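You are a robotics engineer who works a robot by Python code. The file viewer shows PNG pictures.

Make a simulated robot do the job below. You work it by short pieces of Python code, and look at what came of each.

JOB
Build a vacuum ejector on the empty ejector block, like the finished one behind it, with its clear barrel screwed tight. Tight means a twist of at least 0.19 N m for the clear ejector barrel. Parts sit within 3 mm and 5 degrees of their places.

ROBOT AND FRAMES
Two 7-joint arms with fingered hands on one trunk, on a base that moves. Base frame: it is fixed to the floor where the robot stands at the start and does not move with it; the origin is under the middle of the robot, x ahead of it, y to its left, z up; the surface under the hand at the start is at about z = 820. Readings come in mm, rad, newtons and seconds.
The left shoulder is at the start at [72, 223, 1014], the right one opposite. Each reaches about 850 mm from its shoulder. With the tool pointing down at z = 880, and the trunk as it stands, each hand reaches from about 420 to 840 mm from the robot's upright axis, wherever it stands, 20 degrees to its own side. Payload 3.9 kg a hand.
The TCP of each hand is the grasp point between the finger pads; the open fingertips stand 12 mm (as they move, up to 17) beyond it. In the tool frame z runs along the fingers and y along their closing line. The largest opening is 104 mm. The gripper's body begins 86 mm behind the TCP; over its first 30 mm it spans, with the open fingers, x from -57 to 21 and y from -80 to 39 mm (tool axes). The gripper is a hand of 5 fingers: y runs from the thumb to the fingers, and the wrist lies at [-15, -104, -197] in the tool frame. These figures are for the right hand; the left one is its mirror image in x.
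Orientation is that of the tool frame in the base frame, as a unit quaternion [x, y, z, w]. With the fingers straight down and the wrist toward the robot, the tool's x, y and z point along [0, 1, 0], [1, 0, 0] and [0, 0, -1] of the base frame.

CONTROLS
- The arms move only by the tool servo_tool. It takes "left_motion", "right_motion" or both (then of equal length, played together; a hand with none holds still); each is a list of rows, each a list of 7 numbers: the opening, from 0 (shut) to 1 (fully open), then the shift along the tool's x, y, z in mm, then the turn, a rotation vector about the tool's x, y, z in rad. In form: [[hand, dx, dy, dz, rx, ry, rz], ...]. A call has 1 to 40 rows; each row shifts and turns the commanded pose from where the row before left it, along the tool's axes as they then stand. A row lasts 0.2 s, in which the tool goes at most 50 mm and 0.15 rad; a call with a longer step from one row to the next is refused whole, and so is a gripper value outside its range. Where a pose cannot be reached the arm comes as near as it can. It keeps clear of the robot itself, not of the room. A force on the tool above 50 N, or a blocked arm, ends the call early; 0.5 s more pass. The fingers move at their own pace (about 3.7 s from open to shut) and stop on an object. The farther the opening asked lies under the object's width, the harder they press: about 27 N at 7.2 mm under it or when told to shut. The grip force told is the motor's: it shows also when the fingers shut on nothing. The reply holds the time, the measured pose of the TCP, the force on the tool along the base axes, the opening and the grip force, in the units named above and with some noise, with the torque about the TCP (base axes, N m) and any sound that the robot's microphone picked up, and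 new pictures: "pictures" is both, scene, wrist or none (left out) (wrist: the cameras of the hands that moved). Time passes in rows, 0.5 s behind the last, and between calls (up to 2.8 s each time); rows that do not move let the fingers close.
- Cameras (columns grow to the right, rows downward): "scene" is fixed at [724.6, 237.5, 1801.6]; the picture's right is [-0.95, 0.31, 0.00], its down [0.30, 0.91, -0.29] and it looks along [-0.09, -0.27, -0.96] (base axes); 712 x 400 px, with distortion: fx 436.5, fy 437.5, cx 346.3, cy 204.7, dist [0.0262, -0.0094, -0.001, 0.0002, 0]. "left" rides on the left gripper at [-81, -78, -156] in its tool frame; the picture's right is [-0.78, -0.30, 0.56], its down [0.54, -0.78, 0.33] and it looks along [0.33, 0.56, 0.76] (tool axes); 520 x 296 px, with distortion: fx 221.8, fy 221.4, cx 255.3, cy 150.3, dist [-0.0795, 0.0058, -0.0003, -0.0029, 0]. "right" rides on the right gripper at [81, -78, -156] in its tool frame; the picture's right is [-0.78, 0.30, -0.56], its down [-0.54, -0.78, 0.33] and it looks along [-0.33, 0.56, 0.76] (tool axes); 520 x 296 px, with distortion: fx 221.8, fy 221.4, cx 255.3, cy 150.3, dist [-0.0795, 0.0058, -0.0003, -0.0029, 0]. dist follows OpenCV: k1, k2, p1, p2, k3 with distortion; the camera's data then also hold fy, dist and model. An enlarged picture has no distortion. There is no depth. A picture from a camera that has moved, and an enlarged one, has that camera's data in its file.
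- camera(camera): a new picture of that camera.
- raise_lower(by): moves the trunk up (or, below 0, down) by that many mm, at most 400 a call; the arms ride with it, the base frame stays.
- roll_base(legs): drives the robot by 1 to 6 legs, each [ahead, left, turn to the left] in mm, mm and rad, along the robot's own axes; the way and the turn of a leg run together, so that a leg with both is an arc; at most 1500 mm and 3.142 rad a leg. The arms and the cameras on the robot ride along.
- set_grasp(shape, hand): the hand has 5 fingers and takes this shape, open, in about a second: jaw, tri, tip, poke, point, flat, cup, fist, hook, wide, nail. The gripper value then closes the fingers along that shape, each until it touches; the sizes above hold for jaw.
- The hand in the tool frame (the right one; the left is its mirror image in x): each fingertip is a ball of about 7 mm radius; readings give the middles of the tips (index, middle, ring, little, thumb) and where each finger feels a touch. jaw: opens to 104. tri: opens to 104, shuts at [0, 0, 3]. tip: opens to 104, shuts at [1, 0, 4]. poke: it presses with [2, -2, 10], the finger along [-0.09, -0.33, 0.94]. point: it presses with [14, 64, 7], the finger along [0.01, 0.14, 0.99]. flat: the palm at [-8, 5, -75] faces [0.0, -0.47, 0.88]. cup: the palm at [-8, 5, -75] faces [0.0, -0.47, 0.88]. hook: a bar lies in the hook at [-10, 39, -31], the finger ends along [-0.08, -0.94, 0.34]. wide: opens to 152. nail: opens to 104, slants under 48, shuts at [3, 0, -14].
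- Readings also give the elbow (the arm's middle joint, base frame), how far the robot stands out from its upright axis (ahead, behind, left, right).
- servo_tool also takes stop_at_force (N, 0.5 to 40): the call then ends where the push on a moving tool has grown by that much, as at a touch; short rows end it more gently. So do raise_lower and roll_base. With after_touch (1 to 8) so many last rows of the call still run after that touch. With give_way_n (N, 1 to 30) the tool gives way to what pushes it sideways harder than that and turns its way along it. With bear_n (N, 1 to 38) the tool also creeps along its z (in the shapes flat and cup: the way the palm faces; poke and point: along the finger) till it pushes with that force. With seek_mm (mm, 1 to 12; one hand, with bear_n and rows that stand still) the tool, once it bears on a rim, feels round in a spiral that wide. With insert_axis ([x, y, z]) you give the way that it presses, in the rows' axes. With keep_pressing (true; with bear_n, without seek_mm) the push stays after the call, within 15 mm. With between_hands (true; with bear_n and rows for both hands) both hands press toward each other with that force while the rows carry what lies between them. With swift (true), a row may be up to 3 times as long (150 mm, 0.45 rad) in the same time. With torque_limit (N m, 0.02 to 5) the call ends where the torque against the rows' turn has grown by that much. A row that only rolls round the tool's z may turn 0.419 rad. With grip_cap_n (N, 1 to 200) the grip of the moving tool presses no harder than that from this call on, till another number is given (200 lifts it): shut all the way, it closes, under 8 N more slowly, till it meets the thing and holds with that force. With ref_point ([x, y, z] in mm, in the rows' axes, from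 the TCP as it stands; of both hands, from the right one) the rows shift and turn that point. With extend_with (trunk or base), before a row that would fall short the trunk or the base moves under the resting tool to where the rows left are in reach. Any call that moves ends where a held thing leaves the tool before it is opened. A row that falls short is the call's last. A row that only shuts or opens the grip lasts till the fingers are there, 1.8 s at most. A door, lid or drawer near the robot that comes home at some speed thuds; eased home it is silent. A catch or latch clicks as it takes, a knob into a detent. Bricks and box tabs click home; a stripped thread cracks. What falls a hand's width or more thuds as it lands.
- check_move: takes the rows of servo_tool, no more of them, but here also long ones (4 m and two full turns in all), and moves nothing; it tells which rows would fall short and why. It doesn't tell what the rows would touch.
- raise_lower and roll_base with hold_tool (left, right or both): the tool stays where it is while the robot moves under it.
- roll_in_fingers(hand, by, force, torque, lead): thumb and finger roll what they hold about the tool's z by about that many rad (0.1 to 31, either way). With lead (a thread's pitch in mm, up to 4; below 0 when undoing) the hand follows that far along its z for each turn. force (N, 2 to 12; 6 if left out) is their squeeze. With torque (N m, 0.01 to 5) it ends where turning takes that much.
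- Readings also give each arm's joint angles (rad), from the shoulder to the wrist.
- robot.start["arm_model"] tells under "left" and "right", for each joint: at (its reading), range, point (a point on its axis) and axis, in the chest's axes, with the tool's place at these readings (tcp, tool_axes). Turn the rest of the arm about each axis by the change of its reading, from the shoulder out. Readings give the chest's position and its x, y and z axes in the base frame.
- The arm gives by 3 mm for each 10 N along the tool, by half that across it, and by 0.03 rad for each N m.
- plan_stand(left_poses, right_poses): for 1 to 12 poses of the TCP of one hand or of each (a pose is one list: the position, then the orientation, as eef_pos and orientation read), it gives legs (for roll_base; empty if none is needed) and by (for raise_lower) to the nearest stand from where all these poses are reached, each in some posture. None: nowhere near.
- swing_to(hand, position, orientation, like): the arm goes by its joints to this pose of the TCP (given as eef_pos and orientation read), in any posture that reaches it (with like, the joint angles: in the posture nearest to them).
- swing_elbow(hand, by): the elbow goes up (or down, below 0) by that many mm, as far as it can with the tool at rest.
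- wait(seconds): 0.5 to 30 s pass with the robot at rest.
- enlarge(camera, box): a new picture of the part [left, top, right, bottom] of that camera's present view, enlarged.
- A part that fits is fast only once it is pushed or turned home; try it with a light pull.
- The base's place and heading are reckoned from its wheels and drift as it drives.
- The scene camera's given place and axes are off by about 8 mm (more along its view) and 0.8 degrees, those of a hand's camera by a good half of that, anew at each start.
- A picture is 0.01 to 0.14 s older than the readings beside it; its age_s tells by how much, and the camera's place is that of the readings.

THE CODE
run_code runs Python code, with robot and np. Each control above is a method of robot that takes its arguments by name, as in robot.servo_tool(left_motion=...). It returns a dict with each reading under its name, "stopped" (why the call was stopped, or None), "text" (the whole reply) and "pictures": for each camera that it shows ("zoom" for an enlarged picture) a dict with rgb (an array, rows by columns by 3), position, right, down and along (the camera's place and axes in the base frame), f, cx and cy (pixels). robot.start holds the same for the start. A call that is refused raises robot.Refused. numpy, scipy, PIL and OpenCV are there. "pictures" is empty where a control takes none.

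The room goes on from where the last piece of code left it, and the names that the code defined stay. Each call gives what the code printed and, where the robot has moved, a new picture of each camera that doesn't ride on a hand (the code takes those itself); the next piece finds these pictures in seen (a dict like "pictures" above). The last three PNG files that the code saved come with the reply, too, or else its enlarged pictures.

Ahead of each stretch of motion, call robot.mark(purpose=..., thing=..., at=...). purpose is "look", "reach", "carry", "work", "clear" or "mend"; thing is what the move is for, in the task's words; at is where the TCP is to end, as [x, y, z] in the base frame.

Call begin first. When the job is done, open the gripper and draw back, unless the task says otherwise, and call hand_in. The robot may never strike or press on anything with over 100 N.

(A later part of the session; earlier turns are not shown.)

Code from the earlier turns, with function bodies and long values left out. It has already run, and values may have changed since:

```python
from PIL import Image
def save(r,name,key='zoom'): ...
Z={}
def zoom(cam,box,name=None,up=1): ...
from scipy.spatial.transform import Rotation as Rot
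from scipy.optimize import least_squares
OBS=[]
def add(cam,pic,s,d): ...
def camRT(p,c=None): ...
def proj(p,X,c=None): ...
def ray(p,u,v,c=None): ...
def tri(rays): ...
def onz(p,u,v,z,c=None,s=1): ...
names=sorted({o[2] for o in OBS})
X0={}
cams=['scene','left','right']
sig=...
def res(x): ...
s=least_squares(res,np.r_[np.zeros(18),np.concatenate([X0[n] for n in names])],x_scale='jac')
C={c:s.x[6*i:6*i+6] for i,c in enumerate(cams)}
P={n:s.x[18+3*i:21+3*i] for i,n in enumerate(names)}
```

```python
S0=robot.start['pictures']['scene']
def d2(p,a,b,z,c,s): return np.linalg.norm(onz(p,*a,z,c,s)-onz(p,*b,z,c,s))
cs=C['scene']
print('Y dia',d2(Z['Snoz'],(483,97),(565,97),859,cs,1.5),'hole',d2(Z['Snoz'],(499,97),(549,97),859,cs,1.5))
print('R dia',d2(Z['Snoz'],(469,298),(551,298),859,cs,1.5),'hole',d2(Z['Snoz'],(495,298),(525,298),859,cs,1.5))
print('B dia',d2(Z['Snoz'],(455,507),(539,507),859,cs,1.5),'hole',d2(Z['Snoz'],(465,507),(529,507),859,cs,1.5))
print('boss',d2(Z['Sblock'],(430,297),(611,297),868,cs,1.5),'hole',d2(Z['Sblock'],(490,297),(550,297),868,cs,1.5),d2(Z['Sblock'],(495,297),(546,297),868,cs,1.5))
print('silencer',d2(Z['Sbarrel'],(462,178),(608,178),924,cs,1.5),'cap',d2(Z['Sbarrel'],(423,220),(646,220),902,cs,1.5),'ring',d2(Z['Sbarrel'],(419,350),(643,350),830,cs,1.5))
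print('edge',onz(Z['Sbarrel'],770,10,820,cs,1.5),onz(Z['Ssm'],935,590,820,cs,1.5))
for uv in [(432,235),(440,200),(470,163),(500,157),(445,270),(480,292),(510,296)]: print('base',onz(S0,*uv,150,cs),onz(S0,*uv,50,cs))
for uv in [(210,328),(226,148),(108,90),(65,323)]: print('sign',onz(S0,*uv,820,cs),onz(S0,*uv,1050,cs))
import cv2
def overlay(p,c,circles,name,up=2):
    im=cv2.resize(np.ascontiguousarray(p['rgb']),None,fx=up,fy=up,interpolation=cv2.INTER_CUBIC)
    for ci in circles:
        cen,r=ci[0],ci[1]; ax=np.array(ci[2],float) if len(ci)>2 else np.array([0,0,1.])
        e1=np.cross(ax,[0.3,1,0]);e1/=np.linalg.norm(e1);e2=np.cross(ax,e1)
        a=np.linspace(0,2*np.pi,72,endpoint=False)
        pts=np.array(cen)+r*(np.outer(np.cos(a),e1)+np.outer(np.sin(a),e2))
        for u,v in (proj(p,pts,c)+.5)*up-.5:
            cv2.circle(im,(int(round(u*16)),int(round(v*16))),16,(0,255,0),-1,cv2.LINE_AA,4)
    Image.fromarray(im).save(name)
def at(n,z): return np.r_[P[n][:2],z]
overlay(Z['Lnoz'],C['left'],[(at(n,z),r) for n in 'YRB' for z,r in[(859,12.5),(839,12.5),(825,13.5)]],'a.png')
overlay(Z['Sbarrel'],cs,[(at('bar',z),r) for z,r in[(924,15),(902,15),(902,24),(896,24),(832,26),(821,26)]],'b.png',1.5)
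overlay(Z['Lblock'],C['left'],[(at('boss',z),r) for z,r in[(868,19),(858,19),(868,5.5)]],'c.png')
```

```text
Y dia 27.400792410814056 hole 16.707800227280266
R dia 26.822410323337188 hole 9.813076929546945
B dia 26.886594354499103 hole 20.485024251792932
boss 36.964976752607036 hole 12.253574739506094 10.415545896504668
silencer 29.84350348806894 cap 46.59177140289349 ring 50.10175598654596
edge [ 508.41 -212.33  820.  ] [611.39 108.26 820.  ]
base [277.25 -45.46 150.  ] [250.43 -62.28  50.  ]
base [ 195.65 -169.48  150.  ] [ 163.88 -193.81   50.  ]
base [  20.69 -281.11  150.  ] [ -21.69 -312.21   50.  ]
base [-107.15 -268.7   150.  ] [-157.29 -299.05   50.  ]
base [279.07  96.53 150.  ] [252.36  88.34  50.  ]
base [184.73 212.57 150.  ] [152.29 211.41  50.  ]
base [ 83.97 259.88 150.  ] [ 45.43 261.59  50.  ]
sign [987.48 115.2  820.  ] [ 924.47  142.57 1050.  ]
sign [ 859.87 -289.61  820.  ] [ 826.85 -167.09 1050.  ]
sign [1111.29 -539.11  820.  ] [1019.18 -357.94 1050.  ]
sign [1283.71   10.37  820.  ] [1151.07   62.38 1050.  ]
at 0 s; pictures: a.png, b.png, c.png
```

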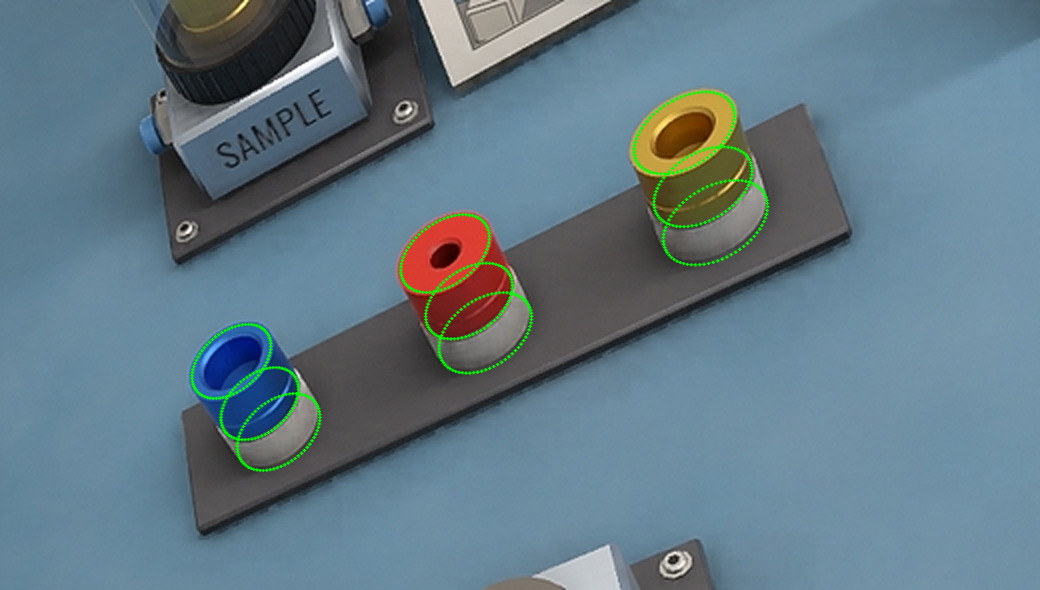

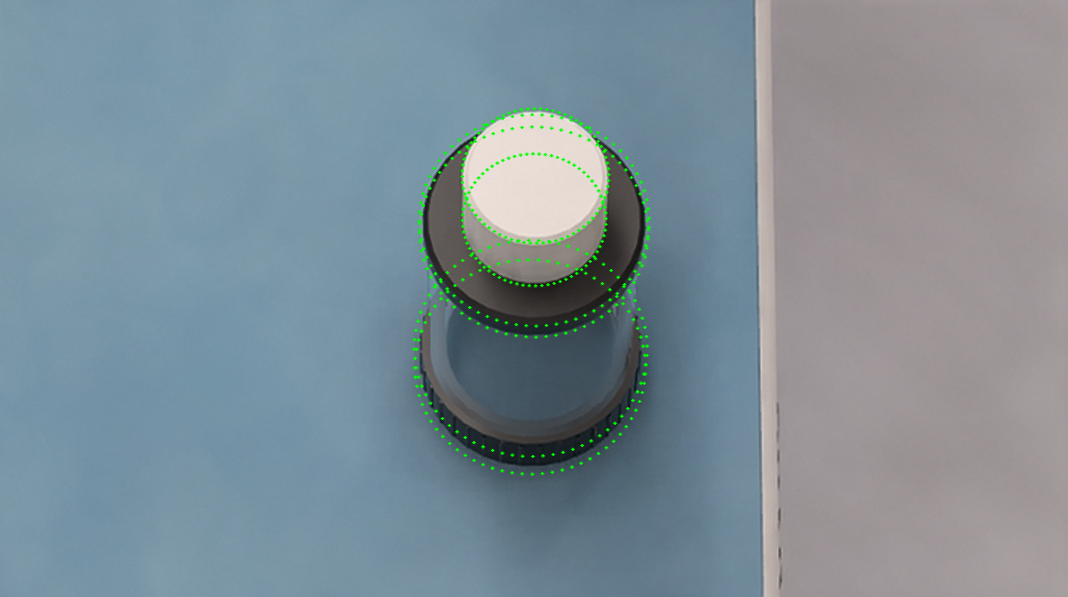

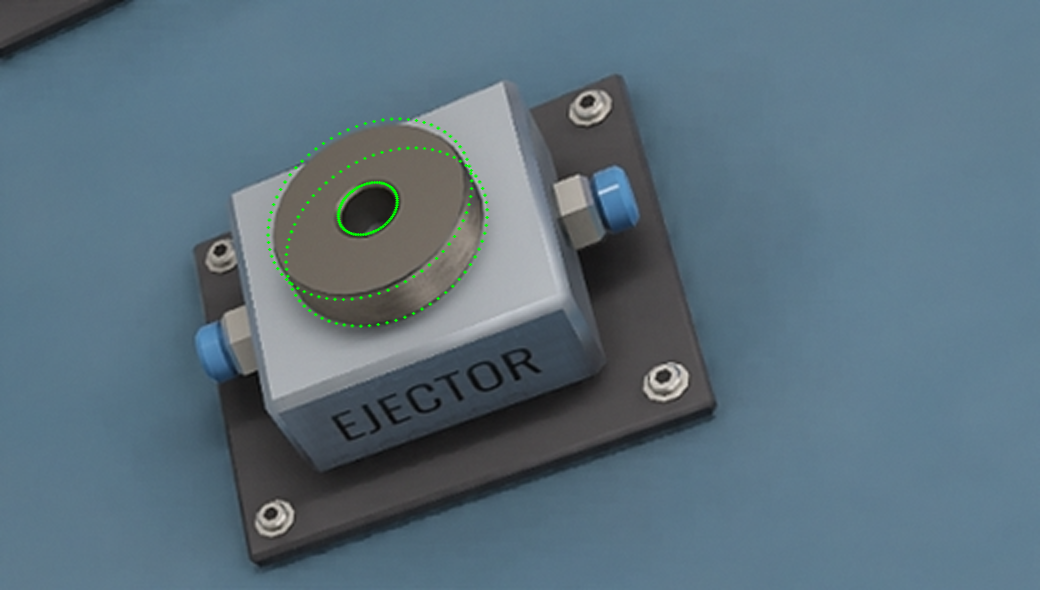

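```python
RD=np.array([[0,1,0],[1,0,0],[0,0,-1.]]).T
def Rdown(yaw): return Rot.from_euler('z',yaw,degrees=True).as_matrix()@RD
def pose(p,yaw): return [float(x) for x in list(p)+list(Rot.from_matrix(Rdown(yaw)).as_quat())]
for hand,yaw,yb in [('left',0,-30),('left',-18,-40),('right',15,0),('right',30,0),('right',0,0)]:
    ps=[pose(at('Y',852),yaw),pose(at('B',852),yaw),pose(at('B',930),yaw),pose(at('boss',880),yaw),pose(at('boss',1050),yaw),pose(at('boss',950),yaw),pose(at('bar',915),yb)]
    r=robot.plan_stand(**{hand+'_poses':ps}); print(hand,yaw,r['text'])
Z['Ssample']=zoom('scene',[150,325,220,385])
X,e=tri([ray(Z['Ssample'],236,209,cs),ray(Z['Lsample'],347/2,48/2,C['left'])]); print('sample top',X,e)
AM=robot.start['arm_model']
def fk(hand,q):
    m=AM[hand]; R=np.eye(3); t=np.zeros(3); pts=[]
    for i in range(7):
        p=np.array(m['point'][i]); a=np.array(m['axis'][i]); pts.append(R@p+t)
        Ri=Rot.from_rotvec(a/np.linalg.norm(a)*(q[i]-m['at'][i])).as_matrix()
        t=R@(p-Ri@p)+t; R=R@Ri
    return R@np.array(m['tcp'])+t, R@np.array(m['tool_axes']).T, np.array(pts)
cp=np.array(robot.start['chest position']); cR=np.array(robot.start['chest axes']).T
def ik(hand,p,R,base=(0,0,0),q0=None):
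    Rb=Rot.from_euler('z',base[2],degrees=True).as_matrix()
    pc=cR.T@(Rb.T@(np.array(p)-[base[0],base[1],0])-cp); Rc=cR.T@Rb.T@R
    m=AM[hand]; lo,hi=np.array(m['range']).T
    q0=np.clip(np.array(m['at'] if q0 is None else q0),lo+1e-3,hi-1e-3)
    def f(q):
        a,b,_=fk(hand,q); return np.r_[a-pc,200*Rot.from_matrix(b@Rc.T).as_rotvec(),0.5*(q-q0)]
    s=least_squares(f,q0,bounds=(lo,hi)); return s.x,np.linalg.norm(s.fun[:6])
for hand,base,yaw,yb in [('left',(150,0,-10),-10,-40),('left',(160,60,-18),-18,-40),('right',(170,200,0),15,-10),('right',(170,150,15),20,-10)]:
    print(hand,base)
    for n,z,y in [('Y',852,yaw),('B',852,yaw),('boss',880,yaw),('boss',950,yaw),('boss',1050,yaw),('bar',915,yb)]:
        q,e=ik(hand,at(n,z),Rdown(y),base); print('  ',n,z,q,round(e,1))
```

```text
left 0 legs: [[300.0, 0.0, 0.0]]
by: 0.0
left -18 legs: [[300.0, 0.0, 0.0]]
by: 0.0
right 15 legs: [[225.0, 225.0, 0.0], [0.0, 0.0, 0.262]]
by: 0.0
right 30 legs: [[300.0, 225.0, 0.0]]
by: -100.0
right 0 legs: [[225.0, 225.0, 0.0], [0.0, 0.0, 0.262]]
by: 0.0
sample top [1033.26  156.01  956.83] [np.float64(0.3812880805688341), np.float64(0.3812880805687921)]
left (150, 0, -10)
   Y 852 [ 1.55  0.57 -1.03  1.31  0.88 -1.37  0.6 ] 0.0
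   B 852 [ 1.55  0.7  -0.95  1.09  1.01 -1.26  0.28] 0.0
   boss 880 [ 1.44  1.03 -0.91  1.85  1.07 -1.47  0.68] 0.0
   boss 950 [ 1.59  0.96 -0.85  1.78  1.13 -1.63  0.63] 0.0
   boss 1050 [ 1.83  0.84 -0.83  1.59  1.17 -1.83  0.55] 0.0
   bar 915 [ 1.65  0.2  -1.1   1.94  1.   -1.74  1.  ] 0.0
left (160, 60, -18)
   Y 852 [ 1.5   0.7  -0.99  1.45  0.92 -1.39  0.6 ] 0.0
   B 852 [ 1.47  0.88 -0.91  1.3   1.06 -1.29  0.3 ] 0.0
   boss 880 [ 1.43  1.17 -0.92  1.98  1.14 -1.43  0.72] 0.0
   boss 950 [ 1.57  1.09 -0.83  1.91  1.21 -1.62  0.66] 0.0
   boss 1050 [ 1.8   0.95 -0.78  1.72  1.25 -1.86  0.58] 0.0
   bar 915 [ 1.66  0.18 -1.11  1.91  0.95 -1.79  1.1 ] 0.0
right (170, 200, 0)
   Y 852 [ 1.8   0.43 -1.47  1.19 -1.92  1.11 -2.58] 0.0
   B 852 [ 1.82 -0.02 -1.48  0.64 -1.9   1.06 -2.68] 0.0
   boss 880 [ 1.88  0.36 -1.49  1.6  -2.03  1.32 -2.12] 0.0
   boss 950 [ 1.99  0.33 -1.43  1.53 -1.91  1.4  -2.19] 0.0
   boss 1050 [ 2.15  0.27 -1.35  1.34 -1.78  1.52 -2.32] 0.0
   bar 915 [ 2.12  1.51 -1.51  2.33 -1.83  1.48 -2.15] 0.0
right (170, 150, 15)
   Y 852 [ 1.81  0.78 -1.49  1.46 -1.95  1.14 -2.47] 0.0
   B 852 [ 1.82  0.37 -1.5   1.03 -1.96  1.12 -2.5 ] 0.0
   boss 880 [ 1.88  0.62 -1.49  1.78 -2.04  1.38 -2.04] 0.0
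   boss 950 [ 2.    0.59 -1.43  1.71 -1.92  1.47 -2.11] 0.0
   boss 1050 [ 2.16  0.52 -1.36  1.52 -1.78  1.59 -2.24] 0.0
   bar 915 [ 2.11  1.81 -1.35  2.51 -1.76  1.66 -2.07] 2.4
at 0 s; pictures: scene, 028_zoom.png
```

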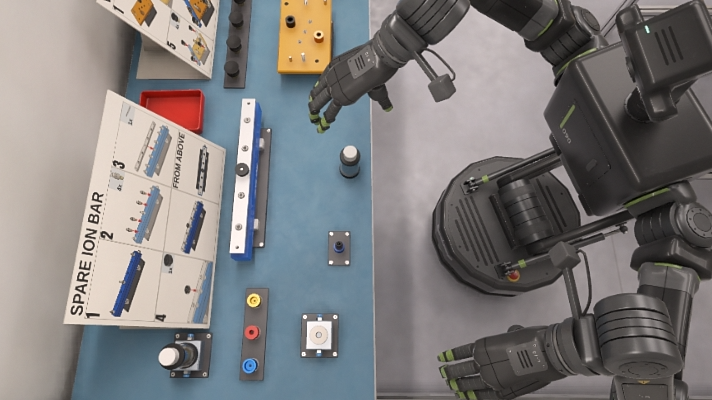

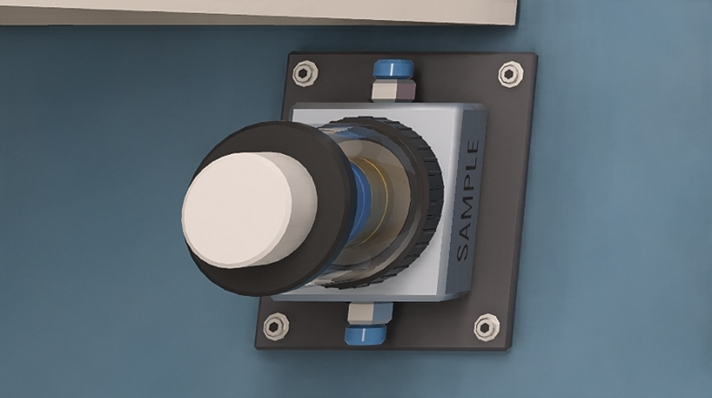

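```python
Z['Lw1']=zoom('left',[230,130,520,296],'a.png',2)
Z['Sw']=zoom('scene',[360,300,712,400],'b.png',1.5)
Z['Lw2']=zoom('left',[0,0,300,170],'c.png',2)
```

```text
at 0 s; pictures: a.png, b.png, c.png
```

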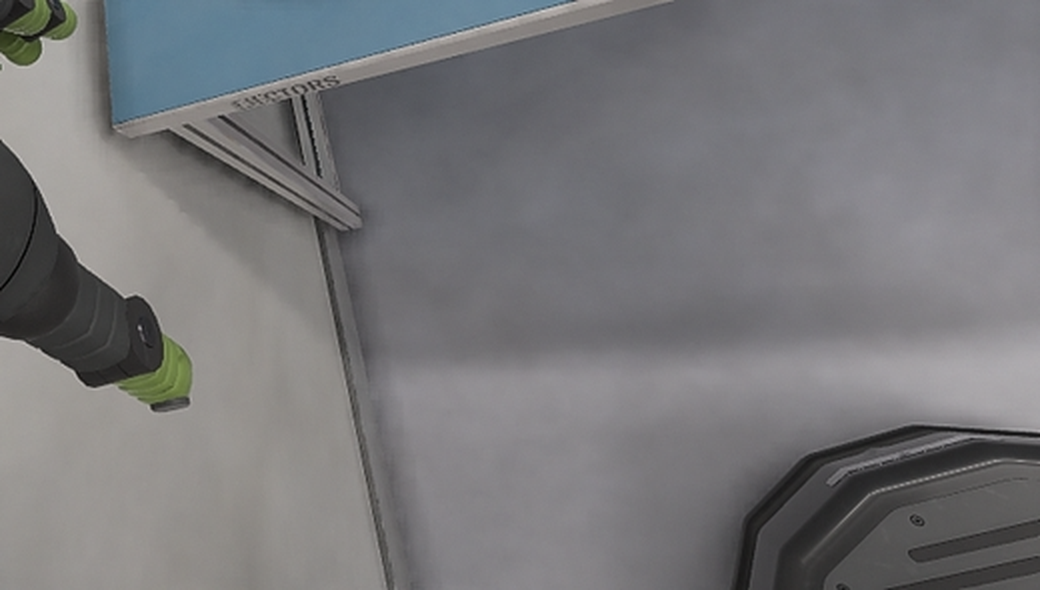

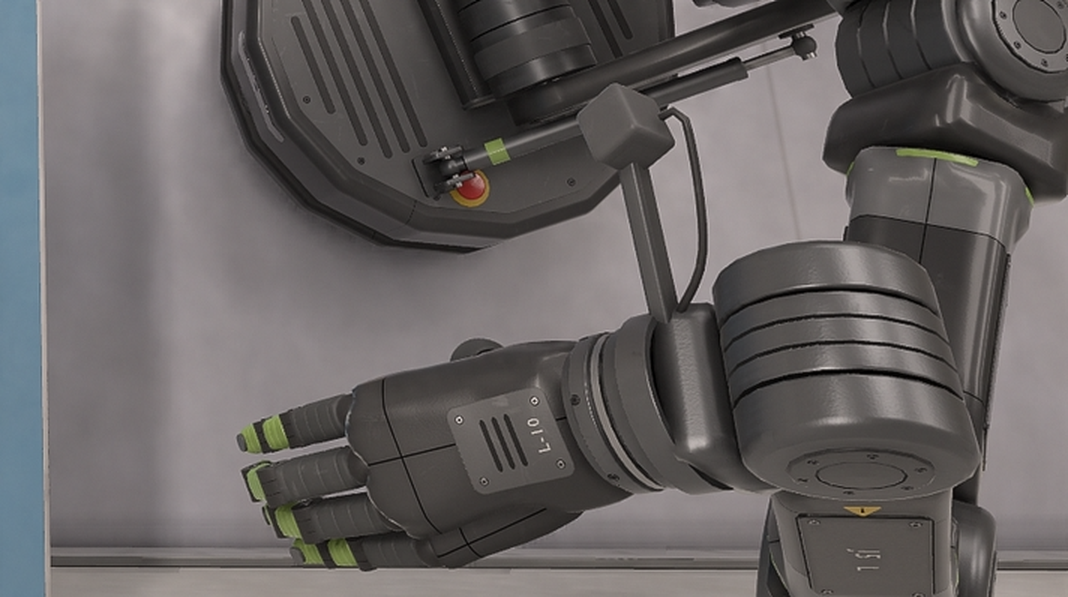

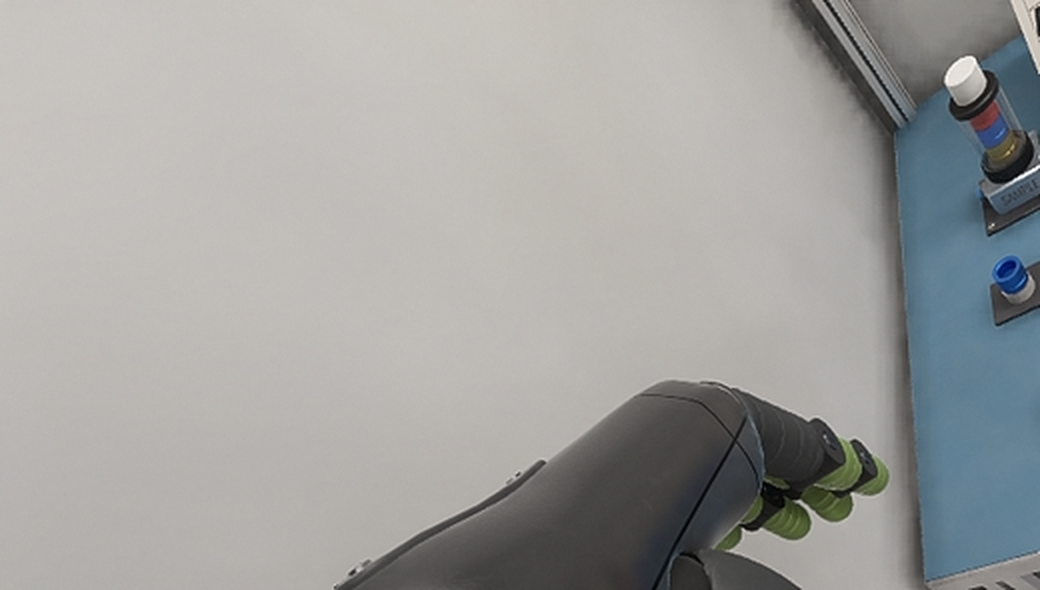

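```python
th=np.radians(-17.75); U=np.array([np.cos(th),np.sin(th),0]); V=np.array([-np.sin(th),np.cos(th),0])
def uv(X): X=np.array(X,float); return np.array([X@U,X@V,X[2]])
cl=C['left']
print('corner',uv(onz(Z['Lw1'],112,125,823,cl,2)),uv(onz(Z['Lw2'],896,135,823,cl,2)))
for px in [(338,240),(400,585)]: print('floor',uv(onz(Z['Lw1'],*px,0,cl,2)))
for px in [(316,225),(384,585)]: print('skirt top',uv(onz(Z['Lw1'],*px,100,cl,2)))
for px in [(60,548),(700,550)]: print('floor S',uv(onz(Z['Sw'],*px,0,cs,1.5)))
for px in [(60,568),(700,570)]: print('skirt S',uv(onz(Z['Sw'],*px,100,cs,1.5)))
print('leg',uv(onz(Z['Lw1'],358,225,0,cl,2)))
for n in ['Y','R','B','boss','bar','em']: print(n,uv(P[n]))
print('elbow',uv(robot.start['left_elbow']),'hand',uv(robot.start['left_eef_pos']))
for h in ['left','right']:
    a,b,pts=fk(h,AM[h]['at']); print(h,[uv(cp+cR@p) for p in pts], uv(cp+cR@a))
```

```text
corner [553.   609.22 823.  ] [1142.67  606.07  823.  ]
floor [565.86 617.28   0.  ]
floor [ 51.47 633.75   0.  ]
skirt top [579.84 627.42 100.  ]
skirt top [ 73.32 632.99 100.  ]
floor S [482.44 619.13   0.  ]
floor S [-309.79  619.54    0.  ]
skirt S [490.21 630.64 100.  ]
skirt S [-254.87  631.05  100.  ]
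leg [587.29 576.85   0.  ]
Y [807.01 354.45 859.07]
R [807.14 418.99 858.72]
B [807.2  483.63 858.84]
boss [668.05 424.03 868.08]
bar [604.53  42.01 924.54]
em [628.2  235.42 870.83]
elbow [ 147.98  518.81 1074.9 ] hand [ 407.26  446.83 1119.7 ]
left [array([  21.83,  167.84, 1013.18]), array([   0.66,  234.03, 1013.22]), array([  41.89,  322.22, 1026.92]), array([ 147.7 ,  520.98, 1074.9 ]), array([ 202.6 ,  502.93, 1154.99]), array([ 301.01,  426.65, 1318.67]), array([ 332.56,  436.81, 1274.79])] [ 405.33  444.32 1121.57]
right [array([ 115.5 , -124.63, 1013.24]), array([ 136.67, -190.83, 1013.21]), array([ 221.88, -200.57, 1061.19]), array([ 418.26, -205.  , 1181.18]), array([ 456.38, -135.3 , 1239.89]), array([ 501.21,   31.3 , 1351.82]), array([ 532.76,   41.46, 1307.94])] [ 596.38   77.53 1154.69]
at 0 s; pictures: none, as the robot has not moved
```

```python
tgt=165*U-40*V
for n,z,y in [('Y',852,-10),('R',852,-10),('B',852,-10),('boss',880,-10),('boss',950,-10),('boss',1050,-10),('bar',915,-20)]:
    q,e=ik('left',at(n,z),Rdown(y),(tgt[0],tgt[1],-17.75)); pts=fk('left',q)[2]
    print(n,z,q,round(e,1),'elbow v',(cp+cR@pts[3])[1]-40,'wrist v',(cp+cR@pts[5])[1]-40)
t=th+0.004
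A=np.array([[np.sin(t),-(1-np.cos(t))],[1-np.cos(t),np.sin(t)]])/t
al=np.linalg.solve(A,tgt[:2]-[-0.4,-2.8]); print(al,t)
robot.mark(purpose='reach',thing='yellow nozzle',at=[float(x) for x in (689*U+261*V+[0,0,1120])])
r=robot.roll_base(legs=[[float(al[0]),float(al[1]),float(t)]]); print(r['text']); last=r
r=robot.camera(camera='left'); L1=r['pictures']['left'];  Image.fromarray(L1['rgb']).resize((1040,592),Image.LANCZOS).save('b.png')
```

```text
Y 852 [ 1.44  0.97 -0.92  1.46  1.02 -1.33  0.5 ] 0.0 elbow v 444.6162491132775 wrist v 355.2099565318809
R 852 [ 1.44  1.03 -0.9   1.32  1.09 -1.27  0.32] 0.0 elbow v 454.8946302810651 wrist v 419.75618756467117
B 852 [ 1.46  1.04 -0.86  1.12  1.16 -1.23  0.11] 0.0 elbow v 457.09181374785084 wrist v 484.4053223882896
boss 880 [ 1.55  1.5  -1.11  1.85  1.31 -1.21  0.51] 0.0 elbow v 508.31863684811526 wrist v 424.7949540049472
boss 950 [ 1.62  1.42 -0.95  1.78  1.35 -1.45  0.45] 0.0 elbow v 504.408219840416 wrist v 424.7987352124546
boss 1050 [ 1.79  1.22 -0.76  1.6   1.28 -1.79  0.36] 0.0 elbow v 485.52780054725065 wrist v 424.8050163206743
bar 915 [ 1.63  0.52 -1.02  2.26  1.05 -2.01  1.38] 0.0 elbow v 330.38395823463946 wrist v 61.08548082252928
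[157.3  -62.71] -0.3057959422289935
clock: 2.2
left_eef_pos: [735.9, 52.3, 1120.6]
left_orientation: [0.802, 0.597, -0.001, 0.0]
left_force: [-0.1, 0.2, 0.2]
left_wrist_torque: [-0.03, 0.02, 0.0]
left_width: 103.6
left_gripper_force: 0.1
left_shape: jaw
left_fingertips: [[-6.1, 57.5, 2.9], [11.1, 59.3, 4.7], [28.3, 60.4, -0.2], [43.3, 57.0, -19.1], [-0.3, -58.7, 2.2]]
left_joint angles: [1.995, 0.813, -0.78, 1.592, 1.25, -2.014, 0.585]
left_elbow: [566.2, 263.0, 1077.2]
right_eef_pos: [687.0, -357.2, 1153.7]
right_orientation: [0.802, 0.597, -0.001, 0.0]
right_force: [0.1, 0.4, 0.1]
right_wrist_torque: [-0.01, -0.01, 0.02]
right_width: 103.9
right_gripper_force: 0.1
right_shape: jaw
right_fingertips: [[6.2, 57.8, 2.7], [-11.4, 59.3, 4.0], [-28.7, 59.2, 0.1], [-42.3, 57.1, -18.9], [0.4, -59.5, 2.4]]
right_joint angles: [2.342, 0.365, -1.325, 1.185, -1.735, 1.733, -2.346]
right_elbow: [377.4, -492.2, 1182.7]
trunk travel left (down, up): [-143.0, 248.0]
robot x, y, heading: [146.9, -84.3, -0.287]
stands out: [670.0, 434.0, 532.0, 397.0]
chest position: [182.6, -94.4, 1021.8]
chest axes: [[0.9344, -0.2804, -0.2199], [0.2872, 0.9579, -0.001], [0.2109, -0.0623, 0.9755]]
at 2 s; pictures: scene, b.png
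```

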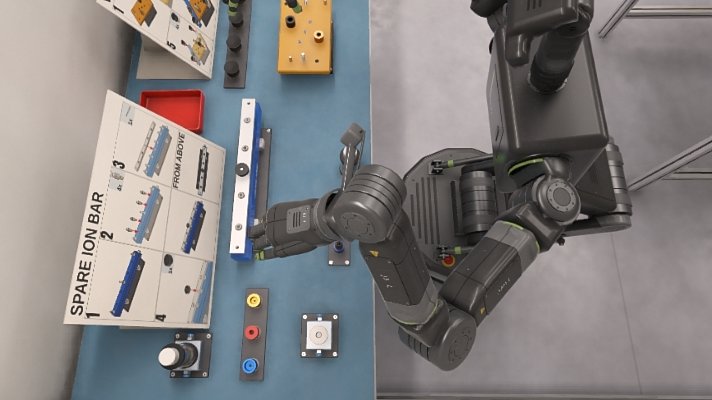

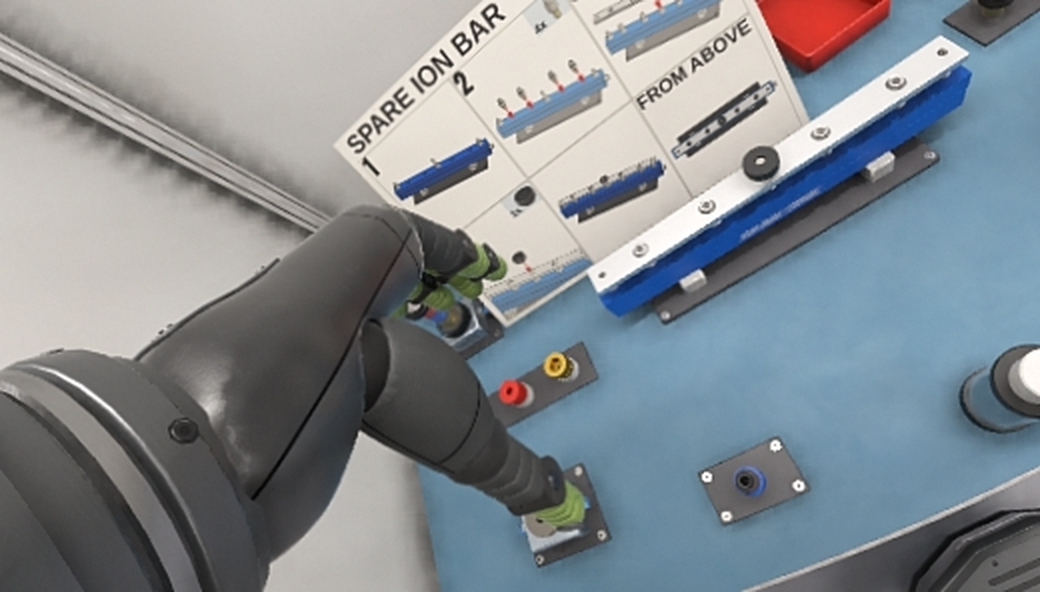

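```python
def rawproj(p,X,c=None):
    R,t=camRT(p,c); x=(np.atleast_2d(X)-t)@R; a,b=x[:,0]/x[:,2],x[:,1]/x[:,2]; k1,k2,p1,p2,k3=p['dist']; r2=a*a+b*b
    f=1+k1*r2+k2*r2**2
    return np.c_[p['f']*(a*f+2*p1*a*b+p2*(r2+2*a*a))+p['cx'],p['fy']*(b*f+p1*(r2+2*b*b)+2*p2*a*b)+p['cy']]
def zoom_at(cam,raw,X,c=None,w=87,name=None,up=2):
    u,v=rawproj(raw,X,c)[0]; H,W=raw['rgb'].shape[:2]; h=w*H/W
    if not(0<u<W and 0<v<H): return None
    l=float(np.clip(u-w/2,0,W-w)); t=float(np.clip(v-h/2,0,H-h))
    return zoom(cam,[int(l),int(t),int(l+w),int(t+h)],name,up)
def find_screw(p,X,c,search=10):
    R,t=camRT(p,c); sc=p['f']/((X-t)@R)[2]; u0=proj(p,X,c)[0]
    g=cv2.GaussianBlur(p['rgb'].min(2).astype(np.float32),(0,0),0.6)
    yy,xx=np.mgrid[:g.shape[0],:g.shape[1]]; near=np.hypot(xx-u0[0],yy-u0[1])<(search+4)*sc
    hi=np.percentile(g[near],98); best=None
    for fr in (0.62,0.5,0.4):
        n,lab,st,cen=cv2.connectedComponentsWithStats((g<hi*fr).astype(np.uint8),connectivity=4)
        for i in range(1,n):
            a=st[i,4]/sc**2; d=np.linalg.norm(cen[i]-u0)/sc
            if 2.5<a<12 and d<search and st[i,4]/(st[i,2]*st[i,3])>0.58 and (best is None or d<best[0]): best=(d,cen[i])
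        if best: return best[1]
    return None
def tile(items,name,rad=70):
    ims=[]
    for p,(u,v),lab in items:
        M=np.array([[2,0,rad*2-2*u],[0,2,rad*2-2*v]],float); im=cv2.warpAffine(np.ascontiguousarray(p['rgb']),M,(rad*4,rad*4),flags=cv2.INTER_CUBIC)
        cv2.drawMarker(im,(rad*2,rad*2),(0,255,0),cv2.MARKER_CROSS,8); cv2.putText(im,lab,(4,16),0,0.55,(255,255,0),1); ims.append(im)
    while len(ims)%4: ims.append(np.zeros_like(ims[0]))
    Image.fromarray(np.vstack([np.hstack(ims[i:i+4]) for i in range(0,len(ims),4)])).save(name)
OBS2=[]
def survey(raw,PP,c,ns,name='a.png',search=10):
    out=[];items=[]
    for n in ns:
        p=zoom_at('left',raw,PP[n],c)
        if p is None: continue
        u=find_screw(p,PP[n],c,search)
        if u is None: items.append((p,proj(p,PP[n],c)[0],n+' none')); continue
        out.append(('left',p,n,u[0],u[1])); items.append((p,u,n)); print(n,u-proj(p,PP[n],c)[0])
    tile(items,name); return out
o1=survey(L1,P,cl,['bFR','bNR','bNL','eFR','eFL','eNR','eNL','sNR'])
Z['L1noz']=zoom_at('left',L1,(P['Y']+P['R'])/2,cl,name='b.png'); print((proj(Z['L1noz'],[P['Y'],P['R']],cl)+.5)*2-.5)
```

```text
bFR [-3.98 -0.09]
bNR [-3.11 -1.49]
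bNL [-1.53  0.6 ]
eFR [-7.94 -5.31]
eFL [-6.15 -4.06]
eNR [-7.95 -6.52]
eNL [-5.43 -5.21]
sNR [-6.22  2.78]
[[658.49 215.07]
 [385.26 372.01]]
at 2 s; pictures: a.png, b.png
```

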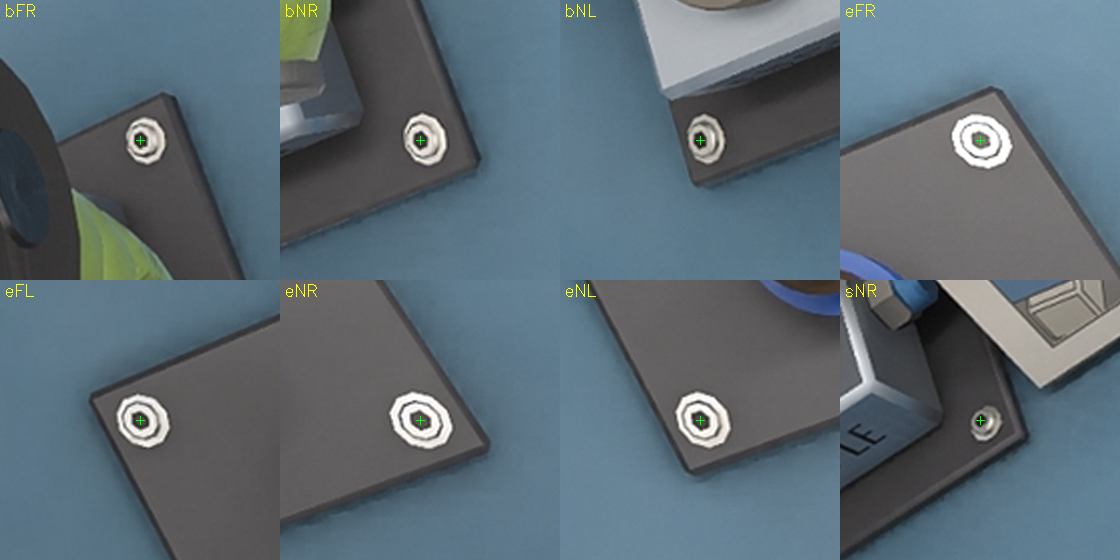

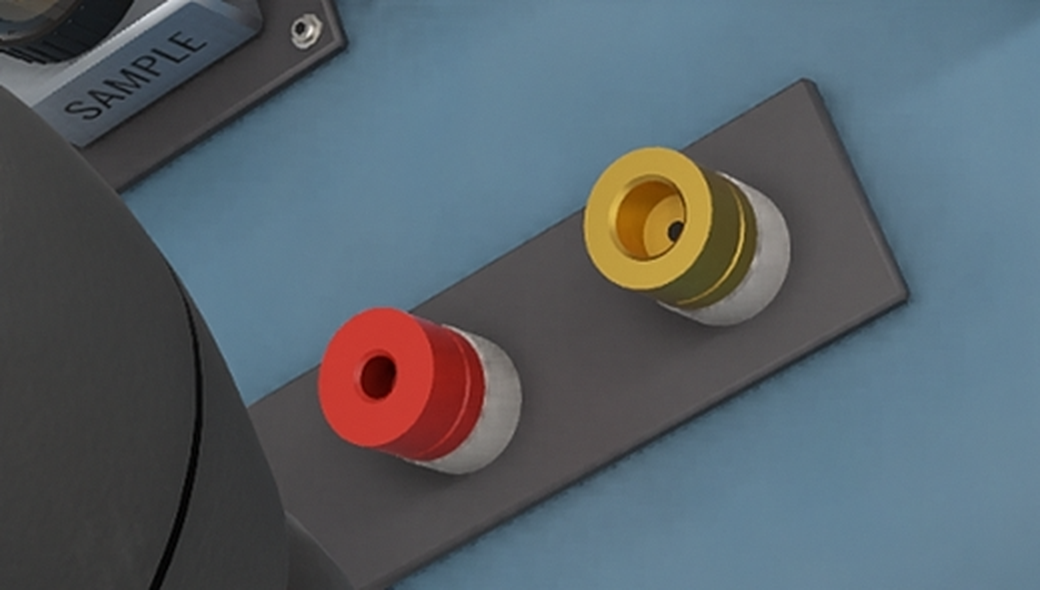

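```python
OBS2+=o1
for n,(u,v) in dict(Y=(648,218),R=(376,377)).items(): OBS2.append(('left',Z['L1noz'],n,(u+.5)/2-.5,(v+.5)/2-.5))
print([o[1]['position'] for o in o1][:4])
def cur(r=None):
    r=r or last
    return np.array(r['left_eef_pos'],float),Rot.from_quat(r['left_orientation']).as_matrix()
def mkrows(p0,R0,pts,R1,g0,g1,speed=35,n=None,gfrac=0.8,smooth=True):
    # Bezier-free: polyline through pts, corners rounded, eased timing
    W=np.vstack([p0]+[np.array(p,float) for p in pts])
    if smooth:
        for _ in range(3):
            if len(W)>2:
                Q=[W[0]]
                for i in range(len(W)-1):
                    if i>0: Q.append(.75*W[i]+.25*W[i+1])
                    if i<len(W)-2: Q.append(.25*W[i]+.75*W[i+1])
                W=np.array(Q+[W[-1]])
    s=np.r_[0,np.cumsum(np.linalg.norm(np.diff(W,axis=0),axis=1))]+np.arange(len(W))*1e-9
    rv=Rot.from_matrix(R0.T@R1).as_rotvec()
    if n is None: n=int(max(2,np.ceil(1.5*s[-1]/speed),np.ceil(1.5*np.linalg.norm(rv)/0.12)))
    rows=[];pp,Rp=p0,R0
    for i in range(1,n+1):
        t=i/n; e=t*t*(3-2*t)
        p=np.array([np.interp(e*s[-1],s,W[:,k]) for k in range(3)]); R=R0@Rot.from_rotvec(rv*e).as_matrix()
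        rows.append([float(g0+(g1-g0)*min(1,t/gfrac))]+[float(x) for x in Rp.T@(p-pp)]+[float(x) for x in Rot.from_matrix(Rp.T@R).as_rotvec()]); pp,Rp=p,R
    return rows
def show(r):
    print('\n'.join(l for l in r['text'].split('\n') if not l.startswith(('right_','chest axes','stands out','robot x','trunk travel'))))
    print('elbow v',round(uv(r['left_elbow'])[1]),'stopped',r['stopped'])
def servo(rows,quiet=False,**k):
    global last
    last=robot.servo_tool(left_motion=rows,**k)
    if not quiet: show(last)
    return last
def mark(pu,thing,p): robot.mark(purpose=pu,thing=thing,at=[float(x) for x in p])
YAW=-10
goal=at('Y',900)
p0,R0_=cur(); rows=mkrows(p0,R0_,[at('Y',990),goal],Rdown(YAW),1,0.46,speed=45)
print(robot.check_move(left_motion=rows)['text'])
mark('reach','yellow nozzle',goal)
last=robot.set_grasp(shape='tri',hand='left'); show(last)
servo(rows)
def lcam(name='c.png'):
    p=robot.camera(camera='left')['pictures']['left']
    if name: Image.fromarray(p['rgb']).resize((1040,592),Image.LANCZOS).save(name)
    return p
L2=lcam()
```

```text
[array([ 638.6,   -3. , 1277.7]), array([ 638.6,   -3. , 1277.7]), array([ 638.6,   -3. , 1277.7]), array([ 638.6,   -3. , 1277.7])]
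every row is in reach
left fingertips at the last pose, as now bent (base frame): [[932.0, 75.0, 898.0], [936.0, 92.0, 897.0], [940.0, 108.0, 901.0], [940.0, 124.0, 920.0], [818.0, 102.0, 899.0]]
clock: 3.1
left_eef_pos: [737.0, 52.8, 1119.8]
left_orientation: [0.802, 0.597, -0.001, 0.0]
left_force: [0.6, -0.5, -0.4]
left_wrist_torque: [-0.03, -0.04, 0.01]
left_width: 102.4
left_gripper_force: 0.0
left_shape: tri
left_fingertips: [[-8.2, 57.8, 2.7], [9.5, 58.8, 5.0], [24.3, -8.1, -50.9], [35.5, -9.5, -56.1], [-0.3, -58.7, 2.2]]
left_joint angles: [1.995, 0.813, -0.782, 1.59, 1.25, -2.014, 0.585]
left_elbow: [563.6, 261.0, 1076.1]
chest position: [182.8, -94.5, 1021.7]
elbow v 420 stopped None
clock: 6.3
left_eef_pos: [876.7, 91.1, 901.5]
left_orientation: [0.765, 0.644, -0.002, -0.001]
left_force: [0.1, -0.7, 0.9]
left_wrist_torque: [0.02, -0.01, 0.03]
left_width: 47.4
left_gripper_force: 0.0
left_shape: tri
left_fingertips: [[-9.0, 31.2, 3.7], [9.1, 31.0, 4.0], [24.6, -6.7, -55.3], [37.0, -7.9, -62.0], [0.6, -32.4, 3.0]]
left_joint angles: [1.662, 0.962, -1.084, 1.438, 1.112, -1.377, 0.524]
left_elbow: [547.5, 298.0, 995.9]
left joints allow a turn about the tool's z of: [1.396, -1.92]
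chest position: [183.3, -95.0, 1020.8]
elbow v 451 stopped None
at 6 s; pictures: scene, c.png
```

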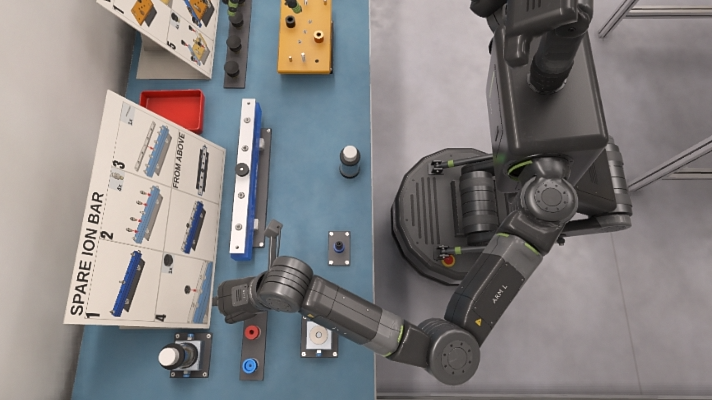

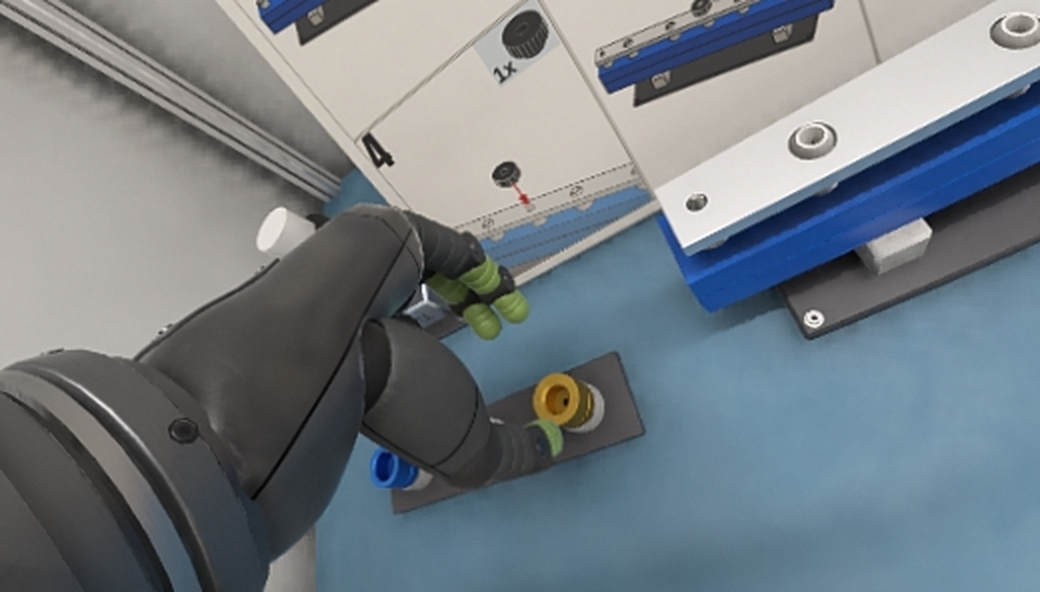

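```python
pc,Rc=cur(); tips=np.array(last['left_fingertips']); 
def spheres(p,c,pts,r=7):
    R,t=camRT(p,c); return [(X,r,(X-t)/np.linalg.norm(X-t)) for X in pts]
tw=pc+tips@Rc.T
Z['L2Y']=zoom_at('left',L2,P['Y']+[0,0,-5],cl,w=110)
overlay(Z['L2Y'],cl,[(at('Y',859),13),(at('Y',839),13)]+spheres(Z['L2Y'],cl,tw[[4]]),'a.png')
Z['L2f']=zoom_at('left',L2,tw[:2].mean(0),cl)
overlay(Z['L2f'],cl,spheres(Z['L2f'],cl,tw[:2]),'b.png')
Z['L2B']=zoom_at('left',L2,P['B']+[0,0,-10],cl)
overlay(Z['L2B'],cl,[(at('B',859),13),(at('B',839),13)],'c.png')
print(L2['position'],pc+Rc@[-81,-78,-156], Rc.T@(L2['position']-pc), Rc.T@camRT(L2)[0])
ST2=dict(last)
```

```text
[ 786.5   25.6 1058.9] [ 786.71   24.75 1057.96] [ -80.2   -78.36 -156.94] [[-0.78  0.54  0.33]
 [-0.3  -0.77  0.56]
 [ 0.56  0.33  0.76]]
at 6 s; pictures: a.png, b.png, c.png
```

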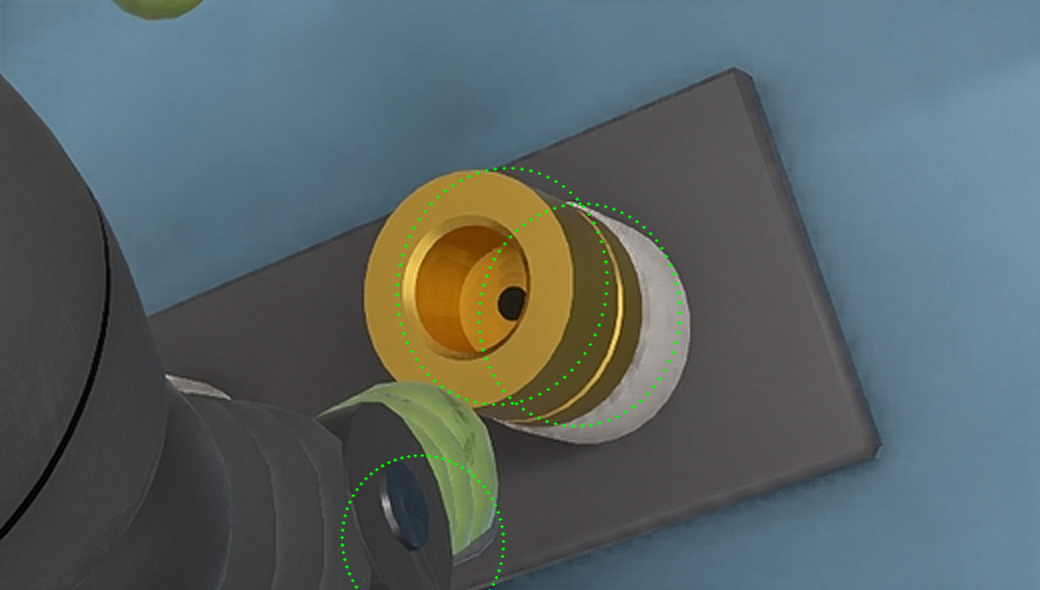

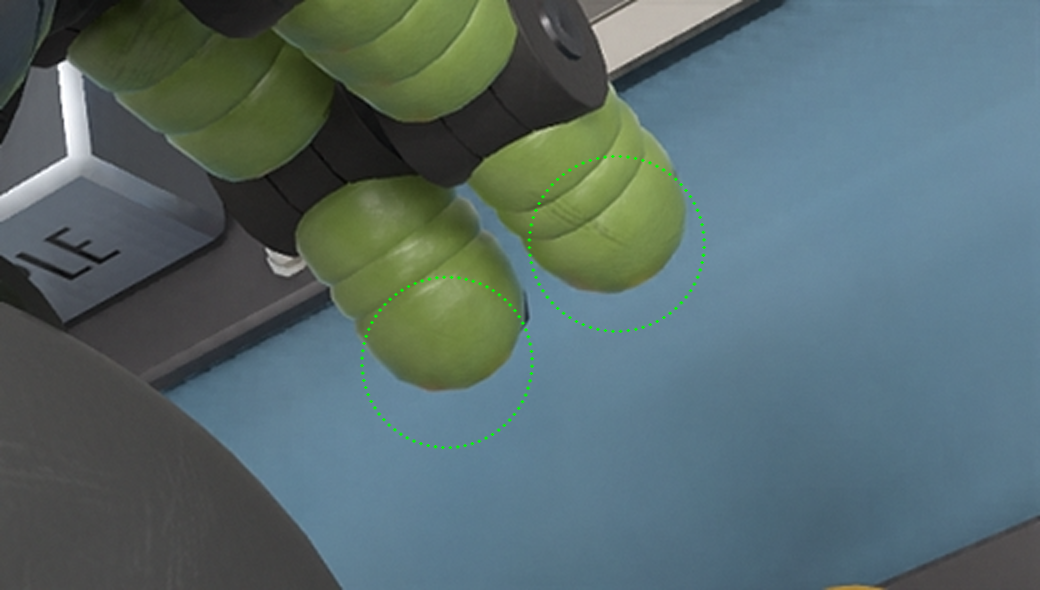

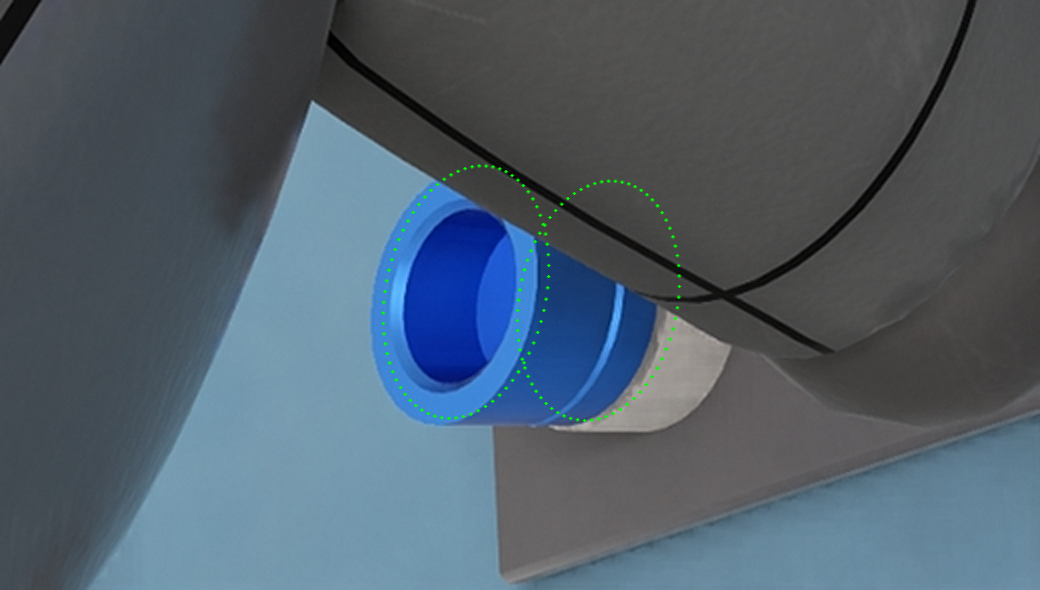

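```python
from scipy.ndimage import map_coordinates, gaussian_filter
def addobs(L,cam,pic,s,d):
    for n,(u,v) in d.items(): L.append((cam,pic,n,(u+0.5)/s-0.5,(v+0.5)/s-0.5))
addobs(OBS2,'left',Z['L2Y'],2,dict(Y=(468,287)))
addobs(OBS2,'left',Z['L2B'],2,dict(B=(455,296)))
# extra mark: screw of the ion bar's plate
Xi=onz(S0,265,243,829,cs)
pz=zoom_at('scene',S0,Xi,cs,w=118); us=find_screw(pz,Xi,cs); print(us,proj(pz,Xi,cs))
pl=zoom_at('left',L2,Xi,cl); ul=find_screw(pl,Xi,cl,14); print(ul,proj(pl,Xi,cl))
pt=zoom_at('left',L2,np.array([1033.3,156,956.8]),cl,name='b.png')
tile([(pz,us if us is not None else proj(pz,Xi,cs)[0],'S'),(pl,ul if ul is not None else proj(pl,Xi,cl)[0],'L')],'a.png')
Z['L2top']=pt
```

```text
[337.18 207.65] [[360.66 202.26]]
None [[247.9  148.43]]
at 6 s; pictures: b.png, a.png
```

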